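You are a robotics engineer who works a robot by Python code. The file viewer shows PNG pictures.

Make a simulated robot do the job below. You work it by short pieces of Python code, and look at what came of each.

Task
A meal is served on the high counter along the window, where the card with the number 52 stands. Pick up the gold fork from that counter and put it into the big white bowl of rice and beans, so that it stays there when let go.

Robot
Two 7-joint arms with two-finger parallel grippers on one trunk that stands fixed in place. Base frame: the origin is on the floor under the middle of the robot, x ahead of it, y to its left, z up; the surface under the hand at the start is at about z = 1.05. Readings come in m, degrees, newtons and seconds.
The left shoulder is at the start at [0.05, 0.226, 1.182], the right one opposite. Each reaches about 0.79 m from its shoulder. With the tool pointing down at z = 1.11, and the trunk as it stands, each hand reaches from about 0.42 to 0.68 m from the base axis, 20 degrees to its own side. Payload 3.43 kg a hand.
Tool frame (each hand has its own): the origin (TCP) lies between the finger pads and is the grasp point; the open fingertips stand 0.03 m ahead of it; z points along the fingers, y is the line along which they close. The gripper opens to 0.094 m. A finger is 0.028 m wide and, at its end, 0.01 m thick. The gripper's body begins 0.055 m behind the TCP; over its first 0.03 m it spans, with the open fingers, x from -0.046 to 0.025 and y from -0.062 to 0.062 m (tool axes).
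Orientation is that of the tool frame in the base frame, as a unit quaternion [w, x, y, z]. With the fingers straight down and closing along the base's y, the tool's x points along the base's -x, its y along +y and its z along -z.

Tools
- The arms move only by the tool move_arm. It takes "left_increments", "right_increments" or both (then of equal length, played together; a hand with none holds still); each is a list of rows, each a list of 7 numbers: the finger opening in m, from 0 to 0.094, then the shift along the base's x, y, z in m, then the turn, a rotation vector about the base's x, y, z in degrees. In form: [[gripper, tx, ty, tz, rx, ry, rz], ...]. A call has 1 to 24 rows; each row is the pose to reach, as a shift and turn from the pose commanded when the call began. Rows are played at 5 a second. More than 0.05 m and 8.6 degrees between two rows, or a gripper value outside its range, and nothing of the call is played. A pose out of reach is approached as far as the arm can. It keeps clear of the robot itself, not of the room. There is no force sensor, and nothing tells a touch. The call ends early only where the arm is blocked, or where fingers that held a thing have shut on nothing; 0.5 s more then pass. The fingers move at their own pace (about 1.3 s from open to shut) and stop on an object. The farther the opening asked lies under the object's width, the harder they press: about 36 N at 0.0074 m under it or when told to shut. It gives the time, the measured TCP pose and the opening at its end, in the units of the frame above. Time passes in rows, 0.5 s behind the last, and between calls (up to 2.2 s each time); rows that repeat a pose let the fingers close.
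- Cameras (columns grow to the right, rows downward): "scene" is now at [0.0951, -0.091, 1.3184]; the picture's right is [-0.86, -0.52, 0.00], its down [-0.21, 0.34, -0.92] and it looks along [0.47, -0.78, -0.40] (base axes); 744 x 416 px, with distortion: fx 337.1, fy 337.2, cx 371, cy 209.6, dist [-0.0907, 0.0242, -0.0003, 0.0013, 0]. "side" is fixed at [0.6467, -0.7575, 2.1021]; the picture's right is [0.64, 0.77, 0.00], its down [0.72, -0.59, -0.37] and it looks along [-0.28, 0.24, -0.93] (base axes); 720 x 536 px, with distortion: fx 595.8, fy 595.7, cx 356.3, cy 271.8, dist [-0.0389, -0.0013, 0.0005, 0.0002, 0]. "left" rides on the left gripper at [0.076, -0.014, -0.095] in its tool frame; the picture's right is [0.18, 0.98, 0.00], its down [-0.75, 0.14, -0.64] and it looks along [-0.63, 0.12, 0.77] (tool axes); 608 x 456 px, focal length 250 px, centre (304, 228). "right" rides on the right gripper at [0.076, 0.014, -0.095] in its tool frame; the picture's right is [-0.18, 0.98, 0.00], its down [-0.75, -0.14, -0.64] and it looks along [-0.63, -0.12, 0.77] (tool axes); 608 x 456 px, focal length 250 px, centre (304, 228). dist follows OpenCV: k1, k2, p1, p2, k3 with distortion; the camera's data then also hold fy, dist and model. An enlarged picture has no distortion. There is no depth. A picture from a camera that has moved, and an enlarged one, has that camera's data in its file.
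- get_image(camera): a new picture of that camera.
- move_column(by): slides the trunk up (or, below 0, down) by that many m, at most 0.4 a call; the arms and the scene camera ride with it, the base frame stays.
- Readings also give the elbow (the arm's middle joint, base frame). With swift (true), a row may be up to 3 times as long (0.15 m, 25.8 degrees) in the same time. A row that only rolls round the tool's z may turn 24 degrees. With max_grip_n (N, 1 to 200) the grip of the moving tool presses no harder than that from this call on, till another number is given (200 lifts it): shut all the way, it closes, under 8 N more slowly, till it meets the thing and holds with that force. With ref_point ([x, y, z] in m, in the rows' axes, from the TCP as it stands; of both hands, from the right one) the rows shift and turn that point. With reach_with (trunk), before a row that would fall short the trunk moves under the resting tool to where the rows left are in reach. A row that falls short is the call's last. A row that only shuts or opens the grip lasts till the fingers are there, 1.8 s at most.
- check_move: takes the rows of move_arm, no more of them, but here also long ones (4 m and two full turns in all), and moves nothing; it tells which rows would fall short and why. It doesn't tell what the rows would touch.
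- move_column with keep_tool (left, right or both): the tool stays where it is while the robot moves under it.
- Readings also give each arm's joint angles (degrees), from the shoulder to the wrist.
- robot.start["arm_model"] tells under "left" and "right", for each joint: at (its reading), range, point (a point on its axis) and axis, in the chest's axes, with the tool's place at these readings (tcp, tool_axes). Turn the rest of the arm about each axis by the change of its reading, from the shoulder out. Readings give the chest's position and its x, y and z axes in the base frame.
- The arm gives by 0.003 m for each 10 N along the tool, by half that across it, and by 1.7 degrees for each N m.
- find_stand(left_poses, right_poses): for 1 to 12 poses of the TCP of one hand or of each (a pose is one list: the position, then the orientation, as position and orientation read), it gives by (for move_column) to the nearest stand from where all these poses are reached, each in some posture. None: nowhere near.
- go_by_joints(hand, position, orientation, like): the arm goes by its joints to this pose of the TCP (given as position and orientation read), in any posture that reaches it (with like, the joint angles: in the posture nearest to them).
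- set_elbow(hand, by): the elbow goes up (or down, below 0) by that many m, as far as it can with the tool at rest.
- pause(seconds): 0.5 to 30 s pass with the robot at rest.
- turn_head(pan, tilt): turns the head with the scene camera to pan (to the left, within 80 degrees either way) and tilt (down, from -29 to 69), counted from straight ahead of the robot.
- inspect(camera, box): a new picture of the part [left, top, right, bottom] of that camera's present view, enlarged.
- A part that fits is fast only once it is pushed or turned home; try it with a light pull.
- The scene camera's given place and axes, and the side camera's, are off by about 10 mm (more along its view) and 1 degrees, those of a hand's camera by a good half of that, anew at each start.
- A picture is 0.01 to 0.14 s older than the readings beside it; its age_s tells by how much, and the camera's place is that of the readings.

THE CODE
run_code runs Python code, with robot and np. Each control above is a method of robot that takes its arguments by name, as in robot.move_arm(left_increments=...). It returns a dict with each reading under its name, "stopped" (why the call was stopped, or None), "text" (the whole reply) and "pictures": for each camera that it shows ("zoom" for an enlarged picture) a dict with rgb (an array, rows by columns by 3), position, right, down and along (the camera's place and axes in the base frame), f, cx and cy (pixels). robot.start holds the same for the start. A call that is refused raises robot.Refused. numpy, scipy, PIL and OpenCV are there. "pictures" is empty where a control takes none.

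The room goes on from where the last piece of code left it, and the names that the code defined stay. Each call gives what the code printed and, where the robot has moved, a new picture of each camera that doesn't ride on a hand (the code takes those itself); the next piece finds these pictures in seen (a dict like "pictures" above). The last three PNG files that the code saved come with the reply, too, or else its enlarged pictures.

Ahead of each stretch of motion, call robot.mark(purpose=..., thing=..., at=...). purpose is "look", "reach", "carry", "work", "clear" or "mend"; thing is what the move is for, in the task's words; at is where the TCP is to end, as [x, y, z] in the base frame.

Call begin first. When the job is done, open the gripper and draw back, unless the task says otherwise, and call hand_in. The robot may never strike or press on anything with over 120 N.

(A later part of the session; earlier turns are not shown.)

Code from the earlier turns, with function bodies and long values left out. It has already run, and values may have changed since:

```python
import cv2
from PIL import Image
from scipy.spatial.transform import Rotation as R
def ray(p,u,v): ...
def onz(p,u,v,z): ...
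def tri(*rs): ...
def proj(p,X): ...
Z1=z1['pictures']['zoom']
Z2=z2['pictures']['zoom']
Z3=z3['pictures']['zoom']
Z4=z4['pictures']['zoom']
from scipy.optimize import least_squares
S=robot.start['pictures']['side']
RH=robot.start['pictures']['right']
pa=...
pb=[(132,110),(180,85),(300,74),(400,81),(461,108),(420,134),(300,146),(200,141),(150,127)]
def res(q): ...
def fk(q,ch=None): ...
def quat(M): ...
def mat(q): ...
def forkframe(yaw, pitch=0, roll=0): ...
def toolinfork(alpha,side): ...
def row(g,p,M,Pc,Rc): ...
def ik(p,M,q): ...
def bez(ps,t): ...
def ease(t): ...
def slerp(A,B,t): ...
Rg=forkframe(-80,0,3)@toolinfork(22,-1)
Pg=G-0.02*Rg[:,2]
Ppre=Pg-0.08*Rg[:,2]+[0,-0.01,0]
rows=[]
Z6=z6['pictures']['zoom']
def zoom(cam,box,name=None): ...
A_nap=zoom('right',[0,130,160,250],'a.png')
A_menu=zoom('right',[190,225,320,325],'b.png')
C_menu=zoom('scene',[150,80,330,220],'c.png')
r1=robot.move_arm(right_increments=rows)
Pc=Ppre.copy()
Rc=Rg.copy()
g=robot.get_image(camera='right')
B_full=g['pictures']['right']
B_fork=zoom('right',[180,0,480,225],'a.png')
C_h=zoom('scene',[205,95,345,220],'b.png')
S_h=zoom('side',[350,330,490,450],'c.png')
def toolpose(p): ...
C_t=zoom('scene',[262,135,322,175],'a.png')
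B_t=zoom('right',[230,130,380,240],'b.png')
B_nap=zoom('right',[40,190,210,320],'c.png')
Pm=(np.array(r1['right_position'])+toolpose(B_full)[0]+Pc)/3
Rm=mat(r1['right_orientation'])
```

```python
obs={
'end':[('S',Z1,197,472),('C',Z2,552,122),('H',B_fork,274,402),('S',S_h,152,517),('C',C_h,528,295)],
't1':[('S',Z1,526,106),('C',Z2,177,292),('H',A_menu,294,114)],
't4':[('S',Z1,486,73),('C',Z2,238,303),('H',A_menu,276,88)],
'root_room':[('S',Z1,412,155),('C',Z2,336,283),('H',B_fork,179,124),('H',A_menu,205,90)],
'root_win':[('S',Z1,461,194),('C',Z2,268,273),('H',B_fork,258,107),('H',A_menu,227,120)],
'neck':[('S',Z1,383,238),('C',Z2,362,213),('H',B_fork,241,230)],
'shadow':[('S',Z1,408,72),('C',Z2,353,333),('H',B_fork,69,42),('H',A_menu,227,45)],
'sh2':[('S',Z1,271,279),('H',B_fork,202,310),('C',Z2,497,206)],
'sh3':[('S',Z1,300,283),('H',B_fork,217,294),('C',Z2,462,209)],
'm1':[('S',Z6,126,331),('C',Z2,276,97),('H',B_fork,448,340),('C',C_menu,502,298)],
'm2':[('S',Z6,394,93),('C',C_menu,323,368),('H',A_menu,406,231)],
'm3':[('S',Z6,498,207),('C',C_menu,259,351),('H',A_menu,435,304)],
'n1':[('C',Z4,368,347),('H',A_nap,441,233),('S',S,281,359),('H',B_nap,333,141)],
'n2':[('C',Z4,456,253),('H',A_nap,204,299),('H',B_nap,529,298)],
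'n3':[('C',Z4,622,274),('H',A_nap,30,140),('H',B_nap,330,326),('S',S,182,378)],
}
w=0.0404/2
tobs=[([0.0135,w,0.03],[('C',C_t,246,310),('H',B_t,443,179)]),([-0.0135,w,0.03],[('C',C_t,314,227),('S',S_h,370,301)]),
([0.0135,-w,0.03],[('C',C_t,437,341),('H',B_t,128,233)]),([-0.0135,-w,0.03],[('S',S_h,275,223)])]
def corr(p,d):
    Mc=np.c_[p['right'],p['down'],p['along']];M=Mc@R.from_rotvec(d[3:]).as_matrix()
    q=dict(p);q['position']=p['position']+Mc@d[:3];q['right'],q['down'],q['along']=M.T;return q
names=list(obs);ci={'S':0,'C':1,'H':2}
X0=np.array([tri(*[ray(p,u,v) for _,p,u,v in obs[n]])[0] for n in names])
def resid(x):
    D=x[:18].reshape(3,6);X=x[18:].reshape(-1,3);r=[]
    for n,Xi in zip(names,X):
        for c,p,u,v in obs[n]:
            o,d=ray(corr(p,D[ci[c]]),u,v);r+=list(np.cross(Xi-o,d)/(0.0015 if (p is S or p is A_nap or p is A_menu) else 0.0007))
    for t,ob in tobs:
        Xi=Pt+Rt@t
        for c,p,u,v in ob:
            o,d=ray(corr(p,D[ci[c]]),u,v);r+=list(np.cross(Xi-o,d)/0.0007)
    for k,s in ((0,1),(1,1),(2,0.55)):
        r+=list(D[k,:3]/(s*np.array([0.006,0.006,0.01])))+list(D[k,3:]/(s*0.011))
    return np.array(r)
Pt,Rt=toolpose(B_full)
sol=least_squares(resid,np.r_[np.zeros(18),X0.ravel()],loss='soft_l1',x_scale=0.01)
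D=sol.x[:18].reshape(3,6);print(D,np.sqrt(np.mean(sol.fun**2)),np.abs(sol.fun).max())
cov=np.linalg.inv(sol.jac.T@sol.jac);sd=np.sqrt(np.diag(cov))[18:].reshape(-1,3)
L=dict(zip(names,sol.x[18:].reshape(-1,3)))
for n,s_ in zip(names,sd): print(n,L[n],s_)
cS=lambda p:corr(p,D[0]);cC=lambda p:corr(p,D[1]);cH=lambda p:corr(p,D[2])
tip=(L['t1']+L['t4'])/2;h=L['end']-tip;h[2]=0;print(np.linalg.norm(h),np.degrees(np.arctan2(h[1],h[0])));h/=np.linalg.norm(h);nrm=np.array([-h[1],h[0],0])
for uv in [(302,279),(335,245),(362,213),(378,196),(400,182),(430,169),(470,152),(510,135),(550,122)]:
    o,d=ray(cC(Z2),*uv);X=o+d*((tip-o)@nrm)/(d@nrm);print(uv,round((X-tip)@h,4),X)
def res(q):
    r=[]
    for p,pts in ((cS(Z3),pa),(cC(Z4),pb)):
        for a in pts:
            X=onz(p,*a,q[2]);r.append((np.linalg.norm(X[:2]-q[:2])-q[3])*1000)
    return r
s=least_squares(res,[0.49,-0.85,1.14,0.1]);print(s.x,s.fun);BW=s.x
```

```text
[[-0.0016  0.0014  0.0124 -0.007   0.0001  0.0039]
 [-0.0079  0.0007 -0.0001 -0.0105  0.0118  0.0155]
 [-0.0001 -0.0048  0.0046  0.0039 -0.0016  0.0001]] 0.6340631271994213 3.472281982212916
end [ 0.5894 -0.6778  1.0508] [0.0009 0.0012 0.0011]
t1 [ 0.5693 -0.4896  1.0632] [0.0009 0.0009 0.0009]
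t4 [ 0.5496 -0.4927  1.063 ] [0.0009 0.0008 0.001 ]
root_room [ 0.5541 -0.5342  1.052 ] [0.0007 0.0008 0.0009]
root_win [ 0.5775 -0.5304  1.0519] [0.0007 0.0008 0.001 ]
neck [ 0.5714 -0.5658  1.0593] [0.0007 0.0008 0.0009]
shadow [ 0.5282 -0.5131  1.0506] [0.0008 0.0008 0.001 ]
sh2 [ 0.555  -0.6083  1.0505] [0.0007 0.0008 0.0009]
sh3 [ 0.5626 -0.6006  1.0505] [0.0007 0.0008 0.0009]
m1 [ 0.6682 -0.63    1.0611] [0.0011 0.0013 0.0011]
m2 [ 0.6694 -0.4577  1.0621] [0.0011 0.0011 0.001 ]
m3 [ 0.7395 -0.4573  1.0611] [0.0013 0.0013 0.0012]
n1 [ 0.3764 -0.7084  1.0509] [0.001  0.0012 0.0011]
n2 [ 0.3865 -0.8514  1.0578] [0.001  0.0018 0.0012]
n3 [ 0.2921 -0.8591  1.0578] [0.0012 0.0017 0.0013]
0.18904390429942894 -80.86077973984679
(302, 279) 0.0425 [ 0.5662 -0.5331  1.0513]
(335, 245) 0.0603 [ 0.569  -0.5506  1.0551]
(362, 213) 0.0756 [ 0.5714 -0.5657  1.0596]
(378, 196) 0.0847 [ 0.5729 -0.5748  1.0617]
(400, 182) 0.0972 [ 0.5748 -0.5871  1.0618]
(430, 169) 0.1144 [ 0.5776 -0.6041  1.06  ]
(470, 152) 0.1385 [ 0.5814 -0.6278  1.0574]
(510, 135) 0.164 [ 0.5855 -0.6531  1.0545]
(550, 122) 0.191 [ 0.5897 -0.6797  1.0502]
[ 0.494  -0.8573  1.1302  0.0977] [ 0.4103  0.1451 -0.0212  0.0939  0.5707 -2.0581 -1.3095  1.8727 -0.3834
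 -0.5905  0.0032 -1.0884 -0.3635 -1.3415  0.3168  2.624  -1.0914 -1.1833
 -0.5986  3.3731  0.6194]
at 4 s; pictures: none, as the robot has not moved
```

```python
print('pink',tri(ray(cS(Z3),420,262),ray(cC(Z4),265,122)))
print('greens',tri(ray(cS(Z3),300,415),ray(cC(Z4),303,111)))
print('rice',tri(ray(cS(Z3),199,367),ray(cC(Z4),380,130)))
print('avocado',tri(ray(cS(Z3),488,245),ray(cC(Z4),228,131)))
print('meat',tri(ray(cS(Z3),378,125),ray(cC(Z4),318,133)))
for uv in [(178,310),(195,235),(235,430),(330,490),(440,470),(510,405),(552,320)]:
    X=onz(cS(Z3),*uv,1.103);print(uv,X,np.linalg.norm(X[:2]-BW[:2]))
sh=np.array([0.05,-0.2256,1.183])
def box(x,y,z,n=6): return np.array(np.meshgrid(np.linspace(*x,n),np.linspace(*y,n),np.linspace(*z,n))).reshape(3,-1).T
def handpts(op):
    w=op/2
    return {'tips':np.r_[box((-.014,.014),(w,w+.011),(0.005,.03)),box((-.014,.014),(-w-.011,-w),(0.005,.03))],
    'fing':np.r_[box((-.016,.016),(w,w+.02),(-.055,.008),8),box((-.016,.016),(-w-.02,-w),(-.055,.008),8)],
    'body':np.r_[box((-.027,.027),(-.062,.062),(-.11,-.055),10),box((-.06,-.025),(-.022,.022),(-.12,-.055))],
    'cam':box((.058,.105),(-.006,.036),(-.13,-.08))}
bc=BW[:2];th=np.linspace(0,2*np.pi,120)
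prof=[(0.0977,1.130),(0.093,1.130),(0.095,1.12),(0.09,1.12),(0.092,1.11),(0.086,1.11),(0.087,1.10),(0.081,1.09),(0.074,1.08)]
bowlpts=np.concatenate([np.c_[bc[0]+r*np.cos(th),bc[1]+r*np.sin(th),np.full(120,z)] for r,z in prof])
from scipy.spatial import cKDTree
bt=cKDTree(bowlpts)
F0=forkframe(-80.86);O0=np.array([tip[0],tip[1],1.050])
# fork points in fork frame (s, lateral, height)
fpts=np.array([[0,.01,.013],[0,-.01,.013],[.0425,.012,.001],[.0425,-.012,.001],[.06,0,.004],[.085,0,.010],[.1,0,.010],[.1385,0,.006],[.164,0,.003],[.189,0,.001]])
def grasp(al,be,s0=0.089,clear=0.0025):
    M=forkframe(-80.86,0,be)@toolinfork(al,-1)
    c=O0+F0@[s0,0.008*np.tan(np.radians(be)),clear]
    return c-M@[0.014,0,0.03],M
rr=np.r_[bc-sh[:2],0];print(np.linalg.norm(rr));rr/=np.linalg.norm(rr)
for al,be in [(22,3),(20,4),(18,5)]:
    P,M=grasp(al,be);print('grasp',al,be,P,np.linalg.norm(P-0.19*M[:,2]-sh))
    Pf=F0.T@(P-O0);Mf=F0.T@M
    for yaw,pit,rol,off in [(-140,10,50,.028),(-130,10,50,.028),(-130,10,45,.028),(-125,10,45,.028),(-130,10,55,.02),(-120,10,45,.028)]:
        F=forkframe(yaw,pit,rol);hh=forkframe(yaw)
        Gp=np.r_[bc,1.134]+hh@[0.04,-off,0];O=Gp-F@[.1,0,.01]
        Pb=O+F@Pf;Mb=F@Mf
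        cl={k:round(float(bt.query(Pb+v@Mb.T)[0].min()),3) for k,v in handpts(0.025).items()}
        fp=O+fpts@F.T
        print(' ',yaw,pit,rol,off,round(np.linalg.norm(Pb-0.19*Mb[:,2]-sh),4),cl,'tipz',(Pb+handpts(.025)['tips']@Mb.T)[:,2].min().round(3),'fork z',fp[:,2].min().round(3))
```

```text
pink (array([ 0.5017, -0.833 ,  1.1251]), [np.float64(0.00027639841602010396), np.float64(0.0002763984160200389)])
greens (array([ 0.5166, -0.9096,  1.1149]), [np.float64(0.0006057006360619663), np.float64(0.0006057006360619306)])
rice (array([ 0.4725, -0.9331,  1.103 ]), [np.float64(0.0003897822600676687), np.float64(0.00038978226006781047)])
avocado (array([ 0.5134, -0.8073,  1.1236]), [np.float64(0.0010171906245976363), np.float64(0.0010171906245976033)])
meat (array([ 0.4501, -0.8102,  1.1302]), [np.float64(0.005729635256494364), np.float64(0.0057296352564944674)])
(178, 310) [ 0.4471 -0.9271  1.103 ] 0.0841178495594959
(195, 235) [ 0.426  -0.9038  1.103 ] 0.08240749002156907
(235, 430) [ 0.5027 -0.9358  1.103 ] 0.0789375247768359
(330, 490) [ 0.5477 -0.9185  1.103 ] 0.08135663211686982
(440, 470) [ 0.5711 -0.8783  1.103 ] 0.0798370962148668
(510, 405) [ 0.5696 -0.8401  1.103 ] 0.07752336255278997
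(552, 320) [ 0.554  -0.8054  1.103 ] 0.07932431051052899
0.7721586082888042
grasp 22 3 [ 0.5725 -0.5809  1.0855] 0.5834277729185763
  -140 10 50 0.028 0.583 {'tips': 0.015, 'fing': 0.004, 'body': 0.009, 'cam': 0.029} tipz 1.109 fork z 1.109
  -130 10 50 0.028 0.5768 {'tips': 0.015, 'fing': 0.004, 'body': 0.009, 'cam': 0.029} tipz 1.109 fork z 1.109
  -130 10 45 0.028 0.5885 {'tips': 0.016, 'fing': 0.007, 'body': 0.014, 'cam': 0.031} tipz 1.11 fork z 1.109
  -125 10 45 0.028 0.5878 {'tips': 0.016, 'fing': 0.007, 'body': 0.013, 'cam': 0.031} tipz 1.11 fork z 1.109
  -130 10 55 0.02 0.5743 {'tips': 0.02, 'fing': 0.004, 'body': 0.002, 'cam': 0.022} tipz 1.109 fork z 1.109
  -120 10 45 0.028 0.5889 {'tips': 0.016, 'fing': 0.007, 'body': 0.013, 'cam': 0.031} tipz 1.11 fork z 1.109
grasp 20 4 [ 0.5723 -0.5822  1.0854] 0.585500419430458
  -140 10 50 0.028 0.5792 {'tips': 0.015, 'fing': 0.004, 'body': 0.01, 'cam': 0.03} tipz 1.109 fork z 1.109
  -130 10 50 0.028 0.5748 {'tips': 0.015, 'fing': 0.003, 'body': 0.009, 'cam': 0.03} tipz 1.109 fork z 1.109
  -130 10 45 0.028 0.5864 {'tips': 0.015, 'fing': 0.006, 'body': 0.014, 'cam': 0.033} tipz 1.11 fork z 1.109
  -125 10 45 0.028 0.5866 {'tips': 0.015, 'fing': 0.006, 'body': 0.014, 'cam': 0.033} tipz 1.11 fork z 1.109
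  -130 10 55 0.02 0.5725 {'tips': 0.02, 'fing': 0.004, 'body': 0.001, 'cam': 0.023} tipz 1.108 fork z 1.109
  -120 10 45 0.028 0.5887 {'tips': 0.015, 'fing': 0.006, 'body': 0.014, 'cam': 0.033} tipz 1.11 fork z 1.109
grasp 18 5 [ 0.5721 -0.5834  1.0852] 0.5876507799937192
  -140 10 50 0.028 0.5757 {'tips': 0.014, 'fing': 0.002, 'body': 0.01, 'cam': 0.032} tipz 1.109 fork z 1.109
  -130 10 50 0.028 0.5732 {'tips': 0.014, 'fing': 0.002, 'body': 0.01, 'cam': 0.032} tipz 1.109 fork z 1.109
  -130 10 45 0.028 0.5846 {'tips': 0.015, 'fing': 0.006, 'body': 0.015, 'cam': 0.035} tipz 1.11 fork z 1.109
  -125 10 45 0.028 0.5857 {'tips': 0.015, 'fing': 0.006, 'body': 0.015, 'cam': 0.035} tipz 1.11 fork z 1.109
  -130 10 55 0.02 0.571 {'tips': 0.019, 'fing': 0.002, 'body': 0.002, 'cam': 0.025} tipz 1.108 fork z 1.109
  -120 10 45 0.028 0.5888 {'tips': 0.015, 'fing': 0.006, 'body': 0.015, 'cam': 0.035} tipz 1.11 fork z 1.109
at 4 s; pictures: none, as the robot has not moved
```

```python
im=Z3['rgb'].copy()
for x in np.arange(0.40,0.601,0.02):
    for y in np.arange(-0.96,-0.759,0.02):
        u=proj(cS(Z3),[x,y,1.112]).astype(int);cv2.circle(im,tuple(map(int,u)),2,(0,255,255),-1)
        if round(x*100)%4==0 and round(y*100)%4==0: cv2.putText(im,'%d,%d'%(round(x*100),round(-y*100)),(int(u[0])+3,int(u[1])),0,0.4,(0,160,255),1)
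Image.fromarray(im).save('a.png')
HP=handpts(0.025)
for al,be in [(19,4),(15,7)]:
    P,M=grasp(al,be);print('grasp',al,be,P,np.linalg.norm(P-0.19*M[:,2]-sh))
    Pf=F0.T@(P-O0);Mf=F0.T@M
    for yaw,head in [(-150,(.518,-.855)),(-160,(.518,-.856)),(-170,(.518,-.859)),(-180,(.518,-.862)),(-195,(.516,-.866)),(20,(.47,-.862)),(40,(.47,-.866)),(55,(.475,-.872))]:
      for rol in range(35,80,2):
        F=forkframe(yaw,8,rol*(1 if yaw<0 else -1))
        Gp=np.r_[head,1.142]+forkframe(yaw)@[0.057,0,0];O=Gp-F@[.1,0,.01]
        Pb=O+F@Pf;Mb=F@Mf;d=np.linalg.norm(Pb-0.19*Mb[:,2]-sh)
        if d<0.593:
            cl={k:round(float(bt.query(Pb+v@Mb.T)[0].min()),3) for k,v in HP.items()}
            print(' ',yaw,rol,round(d,4),cl,'tipz',(Pb+HP['tips']@Mb.T)[:,2].min().round(3),'fork z',(O+fpts@F.T)[:,2].min().round(3));break
```

```text
grasp 19 4 [ 0.5724 -0.5827  1.0853] 0.5879351128678496
  -150 71 0.5913 {'tips': 0.035, 'fing': 0.011, 'body': 0.001, 'cam': 0.01} tipz 1.116 fork z 1.12
  20 61 0.5921 {'tips': 0.036, 'fing': 0.021, 'body': 0.003, 'cam': 0.017} tipz 1.117 fork z 1.119
  40 67 0.5905 {'tips': 0.034, 'fing': 0.011, 'body': 0.002, 'cam': 0.016} tipz 1.116 fork z 1.12
grasp 15 7 [ 0.5715 -0.5852  1.0849] 0.5896693212231328
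  -150 63 0.5916 {'tips': 0.034, 'fing': 0.012, 'body': 0.001, 'cam': 0.019} tipz 1.116 fork z 1.119
  -160 73 0.5921 {'tips': 0.035, 'fing': 0.006, 'body': 0.001, 'cam': 0.007} tipz 1.116 fork z 1.119
  20 65 0.5914 {'tips': 0.035, 'fing': 0.021, 'body': 0.003, 'cam': 0.02} tipz 1.117 fork z 1.119
  40 67 0.5912 {'tips': 0.033, 'fing': 0.016, 'body': 0.002, 'cam': 0.021} tipz 1.117 fork z 1.12
at 4 s; pictures: a.png
```

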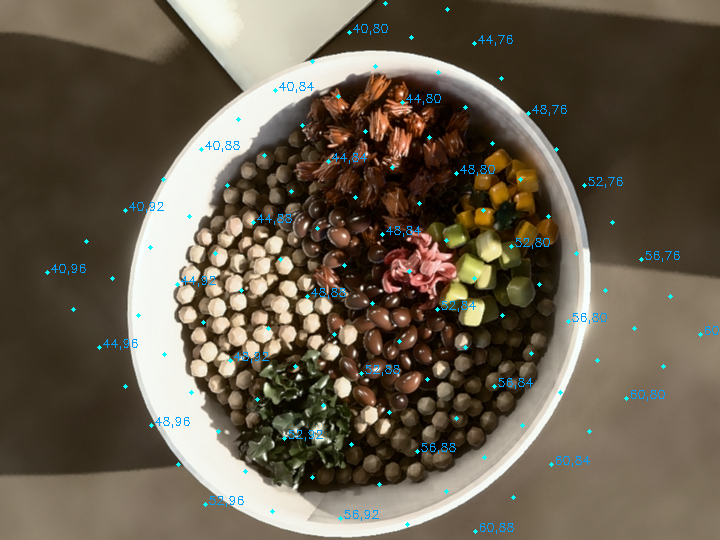

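```python
Pg,Rg=grasp(16,6,s0=0.088,clear=0.0036);print(Pg,np.linalg.norm(Pg-0.19*Rg[:,2]-sh))
N=8;rows=[]
for i in range(1,N+1):
    t=ease(i/N);rows.append(row(0.04+(0.024-0.04)*min(1,i/4),Pc+(Pg-Pc)*t,slerp(Rc,Rg,t),Pc,Rc))
c=robot.check_move(right_increments=rows)['text'];print(c)
if 'every row' in c:
    robot.mark(purpose='reach',thing='gold fork',at=[float(v) for v in Pg])
    r2=robot.move_arm(right_increments=rows);print(r2['text']);Pc=Pg.copy();Rc=Rg.copy()
    G_full=robot.get_image(camera='right')['pictures']['right'];print(toolpose(G_full)[0])
    G_z=zoom('right',[180,60,430,250],'a.png')
    G_c=zoom('scene',[255,160,335,220],'b.png')
```

```text
[ 0.5717 -0.5836  1.0861] 0.5893889759115574
every row is in reach
time: 6.2
left_position: [0.3401, -0.0675, 1.3213]
left_orientation: [0.001, 0.0, 1.0, 0.0]
left_width: 0.0938
left_joint angles: [128.9, -3.4, -74.6, 64.5, -57.1, 115.1, -99.2]
left_elbow: [0.2835, 0.188, 1.3771]
right_position: [0.5717, -0.5819, 1.0845]
right_orientation: [0.141, 0.648, 0.746, -0.053]
right_width: 0.0246
right_joint angles: [-65.3, 141.3, 25.8, 29.1, -50.5, 73.4, -118.6]
right_elbow: [0.2791, -0.4092, 1.2711]
right joints allow a turn about the tool's z of: [290.0, -50.0]
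trunk travel left (down, up): [-0.21, 0.057]
chest position: [-0.0005, 0.0004, 1.1831]
chest axes: [[1.0, 0.0, -0.0001], [0.0, 1.0, 0.0], [0.0001, 0.0, 1.0]]
head pan, tilt: [-58.8, 23.6]
[ 0.572  -0.5829  1.0865]
at 6 s; pictures: scene, side, a.png, b.png
```

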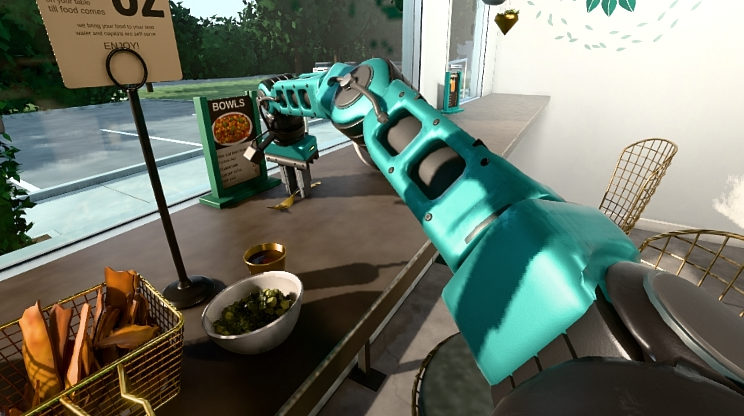

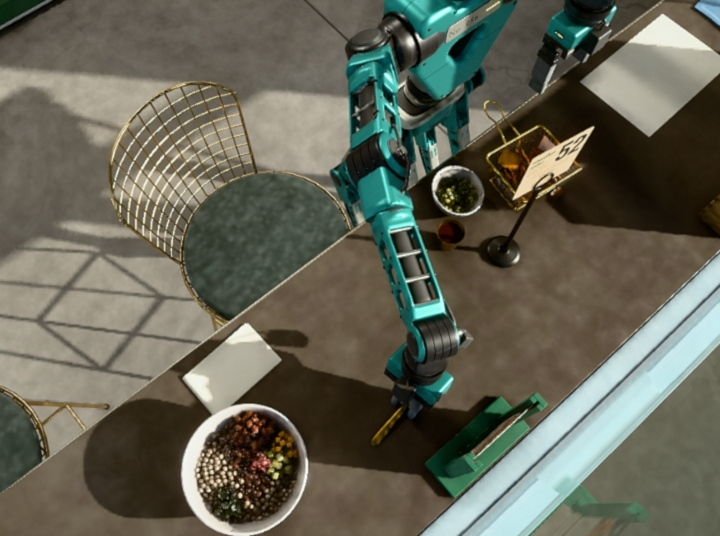

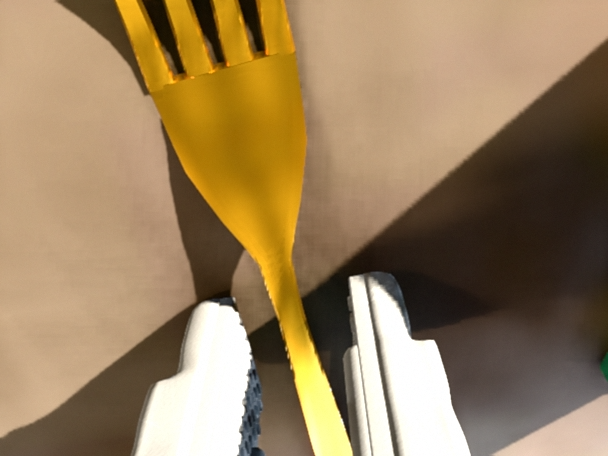

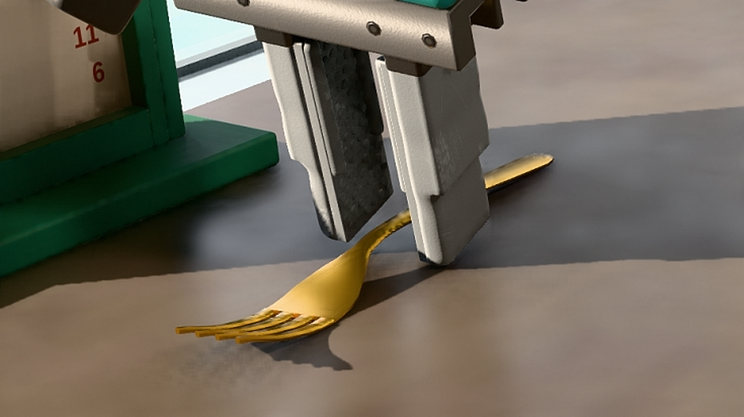

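```python
a=tri(ray(cH(G_z),349,277),ray(cC(G_c),347,241));b=tri(ray(cH(G_z),232,298),ray(cC(G_c),420,261));n_=tri(ray(cH(G_z),276,262),ray(cC(G_c),362,249));print(a,b,n_)
if (a[0][2]+b[0][2])/2<n_[0][2]-0.004:
    robot.mark(purpose='reach',thing='gold fork',at=[float(v) for v in Pg])
    r3=robot.move_arm(right_increments=[[0,0,0,0,0,0,0]]);print(r3['text'])
    G_z2=zoom('right',[150,0,450,225],'a.png')
    G_c2=zoom('scene',[255,160,335,220],'b.png')
```

```text
(array([ 0.5871, -0.5756,  1.0557]), [np.float64(0.00010595766785289826), np.float64(0.00010595766785265344)]) (array([ 0.5613, -0.5798,  1.0529]), [np.float64(0.0002209912990183241), np.float64(0.00022099129901830886)]) (array([ 0.5711, -0.5653,  1.0597]), [np.float64(0.00013867086173035572), np.float64(0.00013867086173027527)])
time: 7.2
left_position: [0.3398, -0.0671, 1.3213]
left_orientation: [0.001, 0.0, 1.0, 0.0]
left_width: 0.0938
left_joint angles: [128.9, -3.4, -74.6, 64.5, -57.1, 115.1, -99.2]
left_elbow: [0.2835, 0.188, 1.3771]
right_position: [0.5719, -0.5822, 1.0881]
right_orientation: [0.143, 0.647, 0.747, -0.052]
right_width: 0.0019
right_joint angles: [-64.6, 141.1, 25.6, 29.9, -50.6, 73.2, -118.3]
right_elbow: [0.2752, -0.4068, 1.2724]
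right joints allow a turn about the tool's z of: [290.0, -50.0]
trunk travel left (down, up): [-0.21, 0.057]
chest position: [-0.0008, 0.0007, 1.183]
chest axes: [[1.0, 0.0, 0.0003], [0.0, 1.0, -0.0004], [-0.0003, 0.0004, 1.0]]
head pan, tilt: [-58.8, 23.6]
at 7 s; pictures: scene, side, a.png, b.png
```

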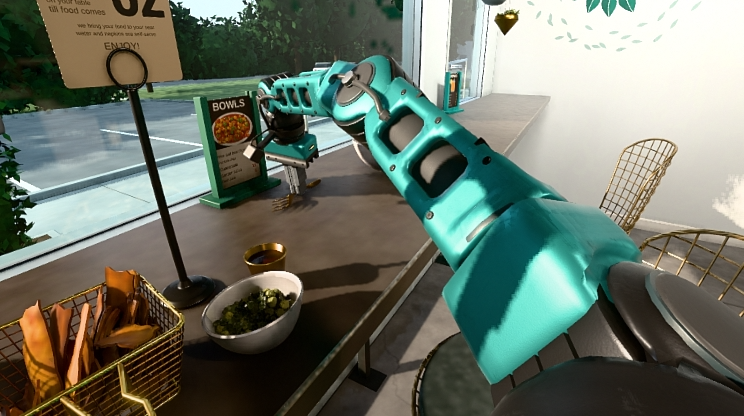

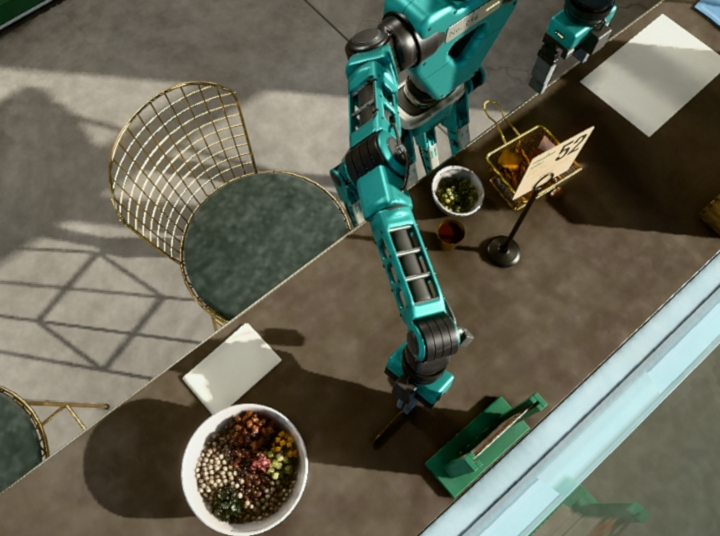

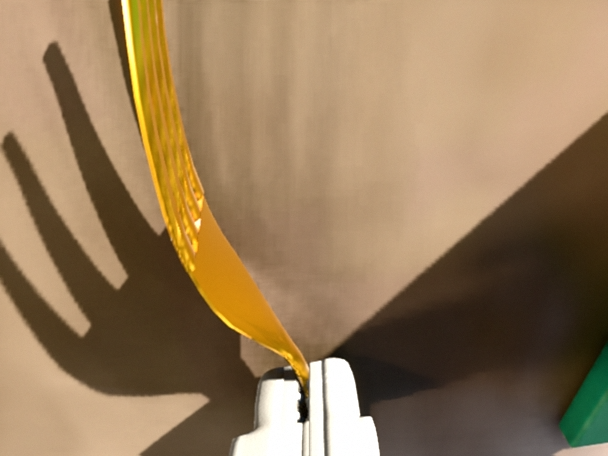

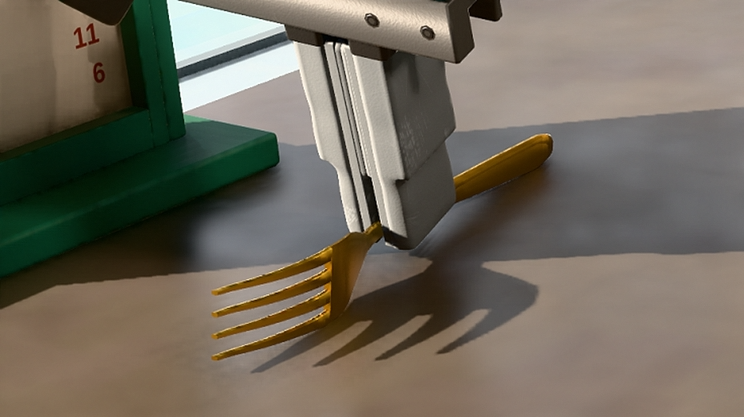

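```python
H_full=robot.get_image(camera='right')['pictures']['right'];Image.fromarray(H_full['rgb']).save('r.png')
H_s=zoom('side',[350,370,450,460],'a.png')
H_c=zoom('scene',[268,172,324,214],'b.png')
Pt,Rt=toolpose(H_full);print(Pt)
for n,a,b in [('root top',(190,272),(331,247)),('root bot',(203,195),(328,322)),('neck',(287,356),(365,234))]:
    X,e=tri(ray(cH(G_z2),*a),ray(cC(G_c2),*b));print(n,X,e,Rt.T@(X-Pt))
```

```text
[ 0.5718 -0.5818  1.0895]
root top [ 0.5537 -0.5352  1.0744] [np.float64(0.00017072668687578903), np.float64(0.00017072668687601733)] [ 0.0508 -0.0122 -0.0005]
root bot [ 0.557  -0.534   1.0508] [np.float64(1.8338343252546998e-05), np.float64(1.8338343252504924e-05)] [ 0.0581 -0.0113  0.0222]
neck [ 0.5698 -0.566   1.0649] [np.float64(5.247338129364867e-05), np.float64(5.24733812936784e-05)] [ 0.0222 -0.0022  0.019 ]
at 7 s; pictures: r.png, a.png, b.png
```

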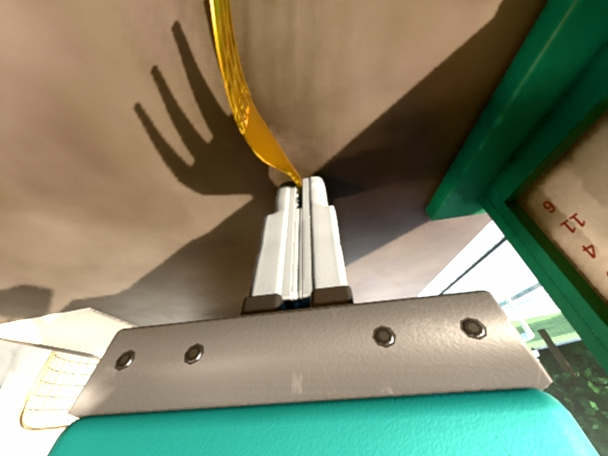

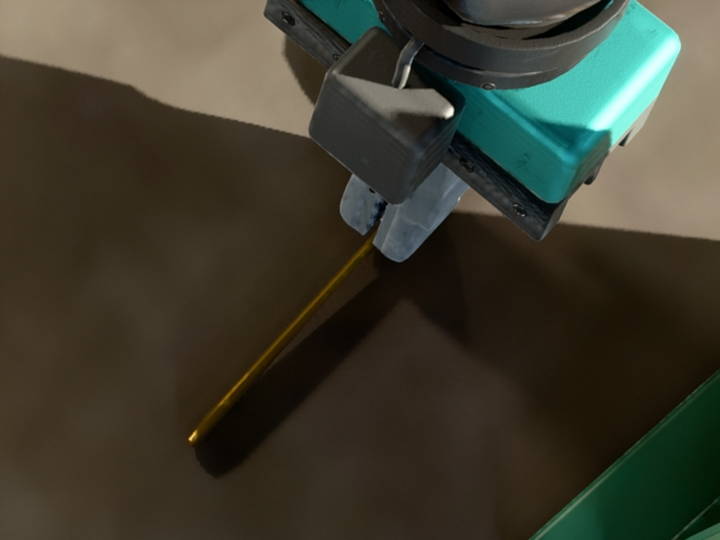

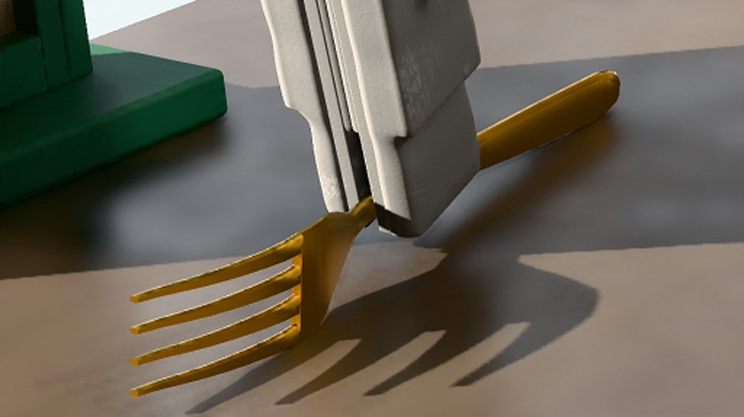

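```python
Xe,e=tri(ray(cS(H_s),191,442),ray(cC(H_c),619,84));print(Xe,e,Rt.T@(Xe-Pt))
# fork model (fork frame) <-> tool frame
src=np.array([F0.T@(L[k]-O0) for k in ('root_room','root_win','neck','end')])
dst=np.array([[0.0508,-0.0122,-0.0005],[0.0581,-0.0113,0.0222],[0.0222,-0.0022,0.019],Rt.T@(Xe-Pt)])
Rf,_=R.align_vectors(dst-dst.mean(0),src-src.mean(0));Rf=Rf.as_matrix();tf=dst.mean(0)-Rf@src.mean(0)
print(Rf,tf,np.linalg.norm(src@Rf.T+tf-dst,axis=1));ft=fpts@Rf.T+tf;print(ft)
HP=handpts(0.02)
def place(yaw,pit,rol,head,z):
    F=forkframe(yaw,pit,rol);O=np.r_[head,z]-F@[.0425,0,.001]
    Mb=F@Rf.T;return O-Mb@tf,Mb
for yaw,head in [(-125,(.500,-.826)),(-135,(.505,-.83)),(-140,(.509,-.838)),(-145,(.512,-.842)),(-150,(.515,-.846)),(-155,(.517,-.85))]:
  for pit in (8,15):
    for rol in range(-60,0,1):
        Pb,Mb=place(yaw,pit,rol,head,1.135);d=np.linalg.norm(Pb-0.19*Mb[:,2]-sh)
        if d<0.592:
            cl={k:round(float(bt.query(Pb+v@Mb.T)[0].min()),3) for k,v in HP.items()}
            fp=Pb+ft@Mb.T
            print(yaw,pit,rol,round(d,4),cl,'tipz',(Pb+HP['tips']@Mb.T)[:,2].min().round(3),'tines',fp[:2].mean(0),'com',fp[6],'tilt',np.degrees(np.arccos(-Mb[2,2])).round());break
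```

```text
[ 0.5874 -0.6785  1.0566] [np.float64(0.00026507595173983465), np.float64(0.00026507595173981205)] [-0.0848 -0.0033  0.0589]
[[-0.9437  0.329   0.0334]
 [ 0.0648  0.085   0.9943]
 [ 0.3243  0.9405 -0.1015]] [ 0.0936 -0.0164 -0.0028] [0.0008 0.001  0.0018 0.0005]
[[ 0.0973 -0.0026  0.0053]
 [ 0.0907 -0.0043 -0.0136]
 [ 0.0575 -0.0116  0.0221]
 [ 0.0496 -0.0136 -0.0004]
 [ 0.0371 -0.0085  0.0162]
 [ 0.0137 -0.0009  0.0237]
 [-0.0005  0.0001  0.0286]
 [-0.0369 -0.0014  0.0415]
 [-0.0611 -0.0028  0.05  ]
 [-0.0848 -0.0031  0.0584]]
-125 8 -30 0.5918 {'tips': 0.045, 'fing': 0.033, 'body': 0.008, 'cam': 0.052} tipz 1.129 tines [ 0.5299 -0.7938  1.1394] com [ 0.4716 -0.8743  1.1507] tilt 59.0
-125 15 -32 0.5907 {'tips': 0.049, 'fing': 0.036, 'body': 0.01, 'cam': 0.047} tipz 1.134 tines [ 0.5303 -0.7939  1.1338] com [ 0.4732 -0.8726  1.1573] tilt 61.0
-135 8 -28 0.5916 {'tips': 0.044, 'fing': 0.031, 'body': 0.005, 'cam': 0.049} tipz 1.129 tines [ 0.5398 -0.8032  1.1396] com [ 0.4685 -0.8725  1.1509] tilt 61.0
-135 15 -29 0.5918 {'tips': 0.048, 'fing': 0.033, 'body': 0.005, 'cam': 0.044} tipz 1.134 tines [ 0.5401 -0.8032  1.1341] com [ 0.4703 -0.8709  1.1575] tilt 64.0
-140 8 -23 0.5902 {'tips': 0.044, 'fing': 0.028, 'body': 0.001, 'cam': 0.043} tipz 1.129 tines [ 0.5454 -0.8136  1.14  ] com [ 0.4685 -0.8766  1.1512] tilt 66.0
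-140 15 -24 0.5919 {'tips': 0.047, 'fing': 0.03, 'body': 0.002, 'cam': 0.037} tipz 1.134 tines [ 0.5458 -0.8135  1.1346] com [ 0.4704 -0.8751  1.1578] tilt 68.0
-145 8 -20 0.5919 {'tips': 0.045, 'fing': 0.026, 'body': 0.001, 'cam': 0.04} tipz 1.129 tines [ 0.5501 -0.8203  1.1403] com [ 0.4681 -0.8765  1.1514] tilt 68.0
-145 15 -19 0.5907 {'tips': 0.047, 'fing': 0.026, 'body': 0.001, 'cam': 0.032} tipz 1.134 tines [ 0.5503 -0.82    1.135 ] com [ 0.47   -0.875   1.1581] tilt 72.0
-150 8 -14 0.5905 {'tips': 0.045, 'fing': 0.02, 'body': 0.001, 'cam': 0.033} tipz 1.129 tines [ 0.5543 -0.8267  1.1406] com [ 0.4678 -0.8757  1.1517] tilt 74.0
-150 15 -13 0.5906 {'tips': 0.048, 'fing': 0.021, 'body': 0.001, 'cam': 0.026} tipz 1.134 tines [ 0.5545 -0.8263  1.1353] com [ 0.4699 -0.8744  1.1584] tilt 78.0
-155 8 -7 0.5915 {'tips': 0.045, 'fing': 0.011, 'body': 0.001, 'cam': 0.025} tipz 1.129 tines [ 0.5573 -0.8328  1.1409] com [ 0.467  -0.8745  1.1518] tilt 80.0
-155 15 -5 0.5912 {'tips': 0.048, 'fing': 0.013, 'body': 0.001, 'cam': 0.017} tipz 1.135 tines [ 0.5575 -0.8323  1.1355] com [ 0.4691 -0.8732  1.1585] tilt 85.0
at 7 s; pictures: none, as the robot has not moved
```

```python
Pb,Mb=place(-127,13,-38,(0.495,-0.819),1.134)
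print(Pb,np.linalg.norm(Pb-0.19*Mb[:,2]-sh),np.degrees(np.arccos(-Mb[2,2])),{k:round(float(bt.query(Pb+v@Mb.T)[0].min()),3) for k,v in HP.items()});print(Pb+ft@Mb.T)
Ph=Pb+[0,0,0.022]-0.004*rr
ftd=np.concatenate([np.linspace(ft[i],ft[i+1],5) for i in range(len(ft)-1)]);allh=np.concatenate(list(handpts(0.004).values()))
N=18;rows=[]
for i in range(1,N+1):
    t=ease(i/N);p=bez([Pc,Pc+[-0.018,0.012,0.12],Ph+[0.03,0.11,0.07],Ph],t);M=slerp(Rc,Mb,ease(t))
    rows.append(row(0,p,M,Pc,Rc));f=p+ftd@M.T;hh=p+allh@M.T
    print(i,p,round(np.linalg.norm(p-0.19*M[:,2]-sh),3),'fork-bowl',bt.query(f)[0].min().round(3),'hand-bowl',bt.query(hh)[0].min().round(3),'minz',f[:,2].min().round(3),'maxx',max(f[:,0].max(),hh[:,0].max()).round(3))
a=np.array(rows);print(np.linalg.norm(np.diff(a[:,1:4],axis=0),axis=1).max(),np.linalg.norm(np.diff(a[:,4:],axis=0),axis=1).max())
print(robot.check_move(right_increments=rows+[row(0,Pb,Mb,Pc,Rc)])['text'])
```

```text
[ 0.4595 -0.8433  1.1699] 0.599078239558707 55.30410342307974 {'tips': 0.044, 'fing': 0.035, 'body': 0.022, 'cam': 0.055}
[[ 0.5326 -0.7945  1.1277]
 [ 0.5216 -0.7828  1.1397]
 [ 0.5016 -0.826   1.1268]
 [ 0.4884 -0.812   1.1412]
 [ 0.4865 -0.8333  1.1402]
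 [ 0.4755 -0.8541  1.1505]
 [ 0.4667 -0.8658  1.1538]
 [ 0.4417 -0.8948  1.1594]
 [ 0.425  -0.914   1.1629]
 [ 0.4091 -0.933   1.167 ]]
1 [ 0.5712 -0.5833  1.0893] 0.589 fork-bowl 0.121 hand-bowl 0.139 minz 1.051 maxx 0.628
2 [ 0.5697 -0.5829  1.0982] 0.589 fork-bowl 0.117 hand-bowl 0.141 minz 1.06 maxx 0.626
3 [ 0.5669 -0.5836  1.1117] 0.588 fork-bowl 0.11 hand-bowl 0.144 minz 1.073 maxx 0.623
4 [ 0.5627 -0.5867  1.1284] 0.586 fork-bowl 0.099 hand-bowl 0.148 minz 1.089 maxx 0.617
5 [ 0.5569 -0.5935  1.1468] 0.583 fork-bowl 0.084 hand-bowl 0.149 minz 1.106 maxx 0.609
6 [ 0.5494 -0.6048  1.1654] 0.578 fork-bowl 0.068 hand-bowl 0.136 minz 1.123 maxx 0.599
7 [ 0.5403 -0.6209  1.183 ] 0.574 fork-bowl 0.056 hand-bowl 0.121 minz 1.139 maxx 0.59
8 [ 0.53   -0.6416  1.1983] 0.569 fork-bowl 0.056 hand-bowl 0.105 minz 1.152 maxx 0.58
9 [ 0.5189 -0.666   1.2103] 0.565 fork-bowl 0.067 hand-bowl 0.089 minz 1.163 maxx 0.568
10 [ 0.5076 -0.693   1.2183] 0.564 fork-bowl 0.074 hand-bowl 0.077 minz 1.171 maxx 0.562
11 [ 0.4966 -0.721   1.2222] 0.565 fork-bowl 0.075 hand-bowl 0.066 minz 1.175 maxx 0.559
12 [ 0.4864 -0.7485  1.222 ] 0.569 fork-bowl 0.06 hand-bowl 0.059 minz 1.176 maxx 0.555
13 [ 0.4775 -0.7741  1.2185] 0.575 fork-bowl 0.045 hand-bowl 0.059 minz 1.174 maxx 0.551
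14 [ 0.4701 -0.7965  1.2125] 0.581 fork-bowl 0.04 hand-bowl 0.059 minz 1.169 maxx 0.547
15 [ 0.4644 -0.8148  1.2054] 0.588 fork-bowl 0.033 hand-bowl 0.059 minz 1.162 maxx 0.543
16 [ 0.4604 -0.8285  1.1987] 0.594 fork-bowl 0.027 hand-bowl 0.052 minz 1.155 maxx 0.54
17 [ 0.458  -0.837   1.1937] 0.598 fork-bowl 0.026 hand-bowl 0.045 minz 1.151 maxx 0.538
18 [ 0.4572 -0.84    1.1919] 0.599 fork-bowl 0.026 hand-bowl 0.042 minz 1.149 maxx 0.537
0.03034030956825413 7.725782953152024
every row is in reach
at 7 s; pictures: scene, side
```

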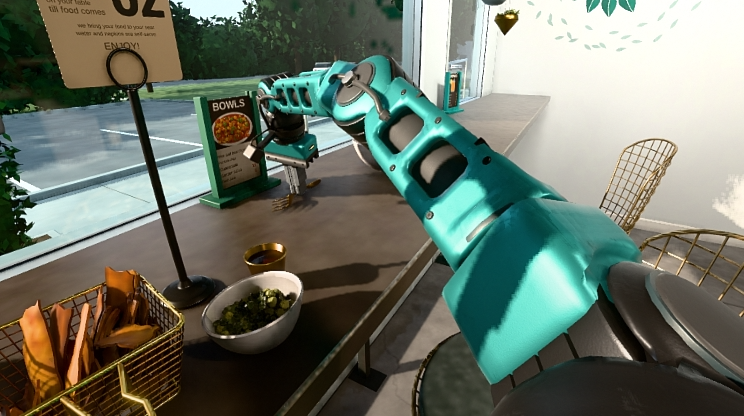

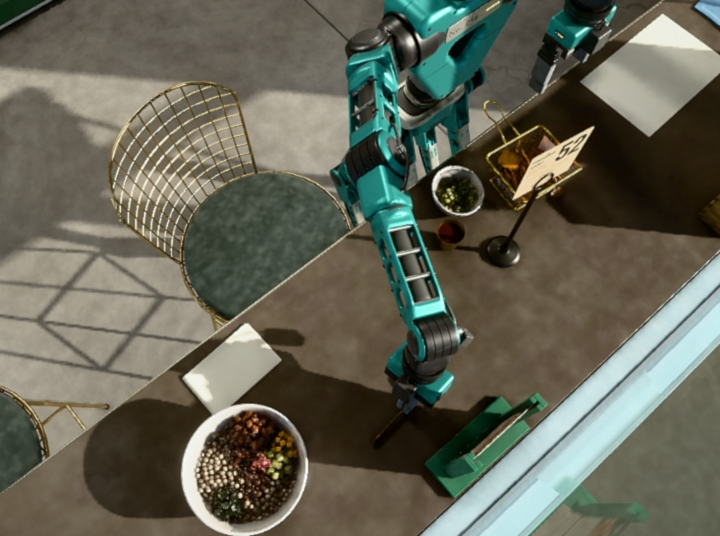

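```python
Pb,Mb=place(-127,11,-35.5,(0.4935,-0.818),1.134)
print(Pb,np.linalg.norm(Pb-0.19*Mb[:,2]-sh),{k:round(float(bt.query(Pb+v@Mb.T)[0].min()),3) for k,v in HP.items()})
Ph=Pb+[0,0,0.022]-0.005*rr
N=19;rows=[]
for i in range(1,N+1):
    t=ease(i/N);p=bez([Pc,Pc+[-0.018,0.012,0.12],Ph+[0.03,0.11,0.06],Ph],t);M=slerp(Rc,Mb,ease(t))
    rows.append(row(0,p,M,Pc,Rc))
c=robot.check_move(right_increments=rows)['text'];print(c)
if 'every row' in c:
    robot.mark(purpose='carry',thing='gold fork',at=[float(v) for v in Pb])
    r4=robot.move_arm(right_increments=rows);print(r4['text']);Pc=Ph.copy();Rc=Mb.copy()
    K_full=robot.get_image(camera='right')['pictures']['right'];print(toolpose(K_full)[0],Ph);Image.fromarray(K_full['rgb']).save('r.png')
    K_s=zoom('side',[160,370,340,536],'a.png')
    K_c=zoom('scene',[320,90,475,200],'b.png')
```

```text
[ 0.4563 -0.8427  1.1678] 0.5922454109006169 {'tips': 0.041, 'fing': 0.031, 'body': 0.021, 'cam': 0.056}
every row is in reach
time: 11.4
left_position: [0.3402, -0.0675, 1.3213]
left_orientation: [0.001, 0.0, 1.0, 0.0]
left_width: 0.0938
left_joint angles: [129.0, -3.5, -74.6, 64.2, -57.1, 115.2, -99.3]
left_elbow: [0.2819, 0.1856, 1.3745]
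right_position: [0.4509, -0.8384, 1.1881]
right_orientation: [0.469, 0.814, 0.341, -0.012]
right_width: 0.0019
right_joint angles: [-49.3, 123.7, 7.8, 28.0, -71.2, 41.0, -75.2]
right_elbow: [0.195, -0.4768, 1.2757]
right joints allow a turn about the tool's z of: [250.0, -100.0]
trunk travel left (down, up): [-0.21, 0.057]
chest position: [0.0003, -0.0003, 1.1823]
chest axes: [[1.0, 0.0, -0.0001], [0.0, 1.0, 0.0], [0.0001, 0.0, 1.0]]
head pan, tilt: [-58.8, 23.6]
[ 0.4504 -0.8394  1.1879] [ 0.4534 -0.8386  1.1898]
at 11 s; pictures: scene, side, r.png, a.png, b.png
```

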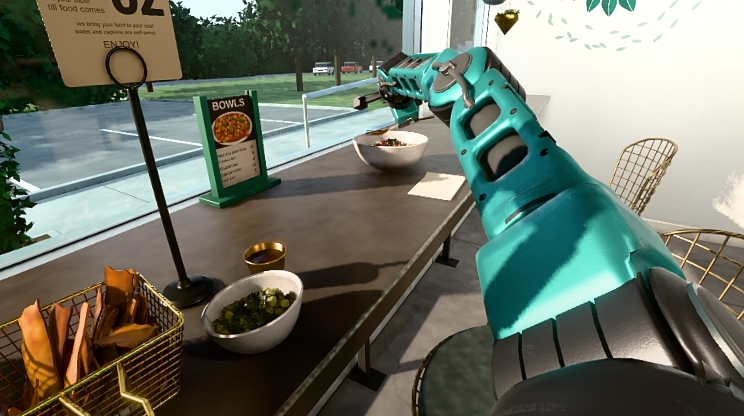

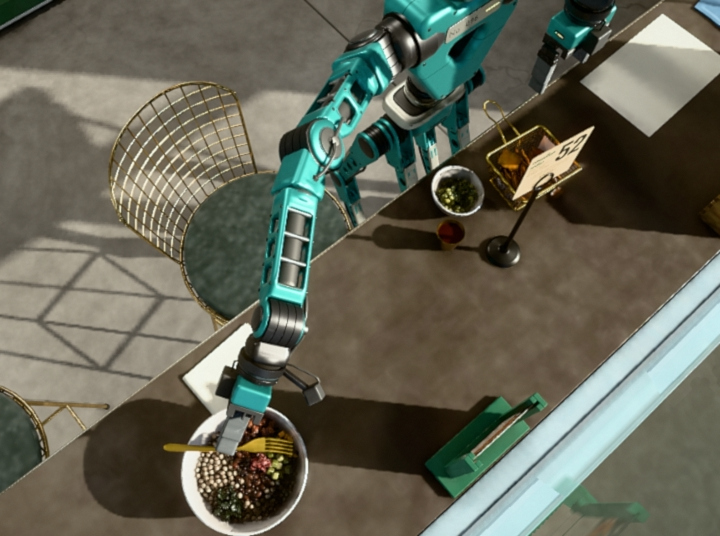

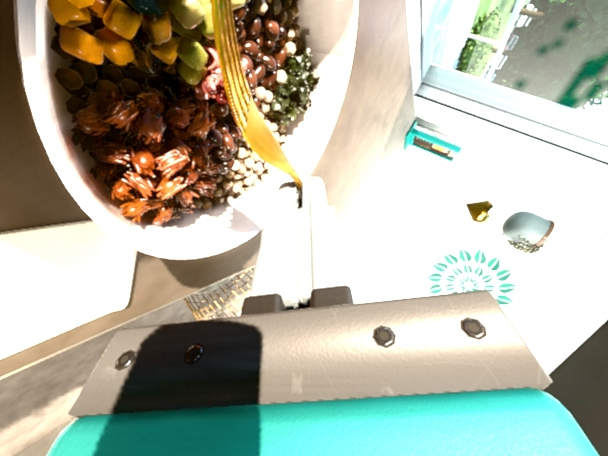

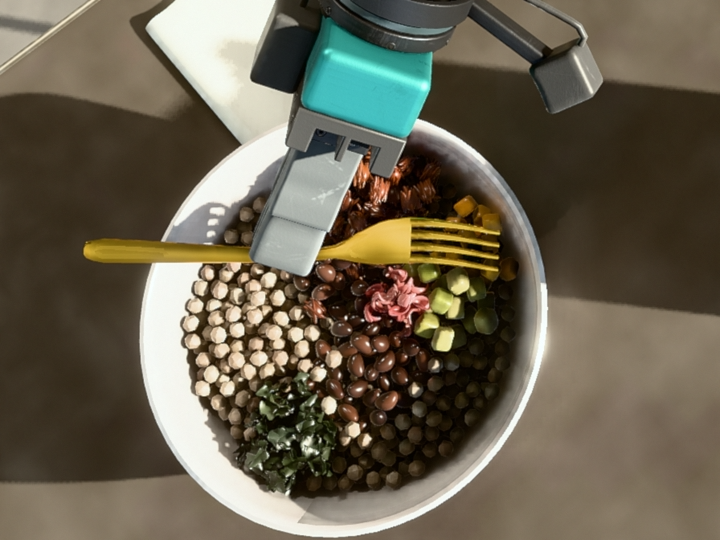

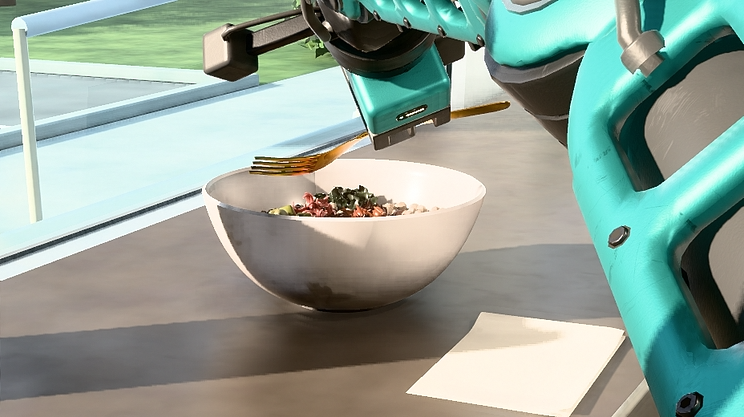

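```python
Pt,Rt=toolpose(K_full);print(Pt+ft@Rt.T)
print('tine far',tri(ray(cS(K_s),499,269),ray(cC(K_c),249,173)))
print('tine near',tri(ray(cS(K_s),500,232),ray(cC(K_c),254,157)))
print('end',tri(ray(cS(K_s),84,250),ray(cC(K_c),510,104)))
for uv in [(18,50),(40,140),(80,210),(130,250),(180,260),(240,245),(340,90),(358,30)]:
    X=onz(cH(K_full),*uv,BW[2]);print('rim',X,np.linalg.norm(X[:2]-bc))
print('avocado',tri(ray(cS(Z3),436,232),ray(cH(K_full),190,72)),tri(ray(cS(Z3),455,235),ray(cH(K_full),195,52)))
print('corn',tri(ray(cS(Z3),497,160),ray(cH(K_full),76,42)),tri(ray(cS(Z3),499,193),ray(cH(K_full),123,20)))
print('pink',tri(ray(cS(Z3),420,250),ray(cH(K_full),214,83)))
print('meat',tri(ray(cS(Z3),398,143),ray(cH(K_full),173,160)),tri(ray(cS(Z3),398,108),ray(cH(K_full),143,160)),tri(ray(cS(Z3),434,152),ray(cH(K_full),150,122)))
for uv in [(374,150),(413,138),(450,123)]:
    o,d=ray(cC(K_c),*uv);ot=Rt.T@(o-Pt);dt=Rt.T@d;X=ot+dt*(-0.055-ot[2])/dt[2];print(X,Pt+Rt@X)
for x in (.025,-.025): X=Pt+Rt@[x,-.062,-.055];print(X,proj(cC(K_c),X),np.linalg.norm(X[:2]-bc))
```

```text
[[ 0.5251 -0.7895  1.1501]
 [ 0.5134 -0.778   1.1616]
 [ 0.4945 -0.8213  1.1473]
 [ 0.4805 -0.8076  1.1611]
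 [ 0.4789 -0.8289  1.1599]
 [ 0.4675 -0.8499  1.1693]
 [ 0.4587 -0.8617  1.1721]
 [ 0.4338 -0.8911  1.1761]
 [ 0.4171 -0.9104  1.1785]
 [ 0.4013 -0.9296  1.1816]]
tine far (array([ 0.5271, -0.7868,  1.1491]), [np.float64(0.0006882197269559155), np.float64(0.0006882197269558991)])
tine near (array([ 0.516 , -0.7757,  1.1624]), [np.float64(0.0009802776844148777), np.float64(0.0009802776844150638)])
end (array([ 0.4027, -0.9269,  1.1825]), [np.float64(0.0008205340334768477), np.float64(0.0008205340334769796)])
rim [ 0.4802 -0.7629  1.1302] 0.0953916149399492
rim [ 0.4596 -0.7679  1.1302] 0.0958493133827717
rim [ 0.4368 -0.7793  1.1302] 0.09676872186437892
rim [ 0.415  -0.7998  1.1302] 0.09777377045749382
rim [ 0.4005 -0.8298  1.1302] 0.09748670104533237
rim [ 0.3987 -0.8834  1.1302] 0.09887509206547762
rim [ 0.5324 -0.9344  1.1302] 0.08607039870075252
rim [ 0.5677 -0.921   1.1302] 0.0974136734695251
avocado (array([ 0.4938, -0.8215,  1.1112]), [np.float64(6.723814557438379e-05), np.float64(6.723814557433282e-05)]) (array([ 0.5013, -0.8155,  1.1188]), [np.float64(1.620991651221182e-06), np.float64(1.6209916512038873e-06)])
corn (array([ 0.486 , -0.7829,  1.1071]), [np.float64(5.073081173537106e-05), np.float64(5.073081173543446e-05)]) (array([ 0.4987, -0.7906,  1.1149]), [np.float64(0.00030446646279232983), np.float64(0.0003044664627924251)])
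pink (array([ 0.4952, -0.8312,  1.1158]), [np.float64(0.000985421382957884), np.float64(0.0009854213829580286)])
meat (array([ 0.457 , -0.8111,  1.1276]), [np.float64(0.0008907720655844404), np.float64(0.0008907720655844622)]) (array([ 0.4477, -0.8038,  1.1189]), [np.float64(0.005378965345417284), np.float64(0.00537896534541722)]) (array([ 0.4692, -0.8015,  1.1224]), [np.float64(0.0009794338936168752), np.float64(0.0009794338936168709)])
[ 0.0269 -0.045  -0.055 ] [ 0.4289 -0.7675  1.1755]
[ 0.003  -0.0469 -0.055 ] [ 0.4095 -0.78    1.1822]
[-0.0204 -0.0466 -0.055 ] [ 0.3917 -0.7928  1.1903]
[ 0.4178 -0.763   1.1633] [387.1122 173.837 ] 0.12124096176658428
[ 0.3795 -0.7903  1.1802] [466.8886 142.7676] 0.13272727245413135
at 11 s; pictures: none, as the robot has not moved
```

```python
Pb,Mb=place(-127,9,-34,(0.4925,-0.8215),1.129)
print(Pb,np.linalg.norm(Pb-0.19*Mb[:,2]-sh));print(Pb+ft@Mb.T)
HP=handpts(0.018);HP['body']=box((-.027,.027),(-.05,.05),(-.11,-.055),10)
print({k:round(float(bt.query(Pb+v@Mb.T)[0].min()),3) for k,v in HP.items()})
fpz=Pb+np.r_[HP['fing'],HP['tips']]@Mb.T;k=np.argmin(fpz[:,2]);print(fpz[k],np.linalg.norm(fpz-[0.457,-0.811,1.128],axis=1).min())
N=5;rows=[row(0,Pc+(Pb-Pc)*ease(i/N),slerp(Rc,Mb,ease(i/N)),Pc,Rc) for i in range(1,N+1)]
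c=robot.check_move(right_increments=rows)['text'];print(c)
if 'every row' in c:
    robot.mark(purpose='carry',thing='gold fork',at=[float(v) for v in Pb])
    r5=robot.move_arm(right_increments=rows);print(r5['text']);Pc=Pb.copy();Rc=Mb.copy()
    K_full=robot.get_image(camera='right')['pictures']['right'];print(toolpose(K_full)[0]);Image.fromarray(K_full['rgb']).save('r.png')
    K_s=zoom('side',[160,370,340,536],'a.png')
    K_c=zoom('scene',[320,90,475,200],'b.png')
```

```text
[ 0.454  -0.8468  1.161 ] 0.5913918184416759
[[ 0.5302 -0.7965  1.1267]
 [ 0.518  -0.7851  1.1377]
 [ 0.4998 -0.8283  1.1224]
 [ 0.4852 -0.8147  1.1356]
 [ 0.4837 -0.836   1.1342]
 [ 0.472  -0.8571  1.143 ]
 [ 0.463  -0.869   1.1454]
 [ 0.4381 -0.8984  1.1481]
 [ 0.4213 -0.9178  1.1496]
 [ 0.4054 -0.9371  1.1519]]
{'tips': 0.037, 'fing': 0.027, 'body': 0.016, 'cam': 0.05}
[ 0.464  -0.8555  1.1246] 0.01742671779544226
every row is in reach
time: 12.9
left_position: [0.34, -0.0675, 1.3213]
left_orientation: [0.001, 0.0, 1.0, 0.0]
left_width: 0.0938
left_joint angles: [129.0, -3.5, -74.6, 64.2, -57.1, 115.3, -99.3]
left_elbow: [0.2819, 0.1856, 1.3745]
right_position: [0.4534, -0.8453, 1.1607]
right_orientation: [0.472, 0.815, 0.335, 0.009]
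right_width: 0.0019
right_joint angles: [-54.0, 122.1, 9.9, 26.8, -69.0, 36.8, -74.5]
right_elbow: [0.1941, -0.4777, 1.2628]
right joints allow a turn about the tool's z of: [250.0, -100.0]
trunk travel left (down, up): [-0.21, 0.057]
chest position: [0.0002, -0.0003, 1.1823]
chest axes: [[1.0, 0.0, 0.0], [0.0, 1.0, 0.0], [0.0, 0.0, 1.0]]
head pan, tilt: [-58.8, 23.6]
[ 0.4539 -0.8479  1.1609]
at 13 s; pictures: scene, side, r.png, a.png, b.png
```

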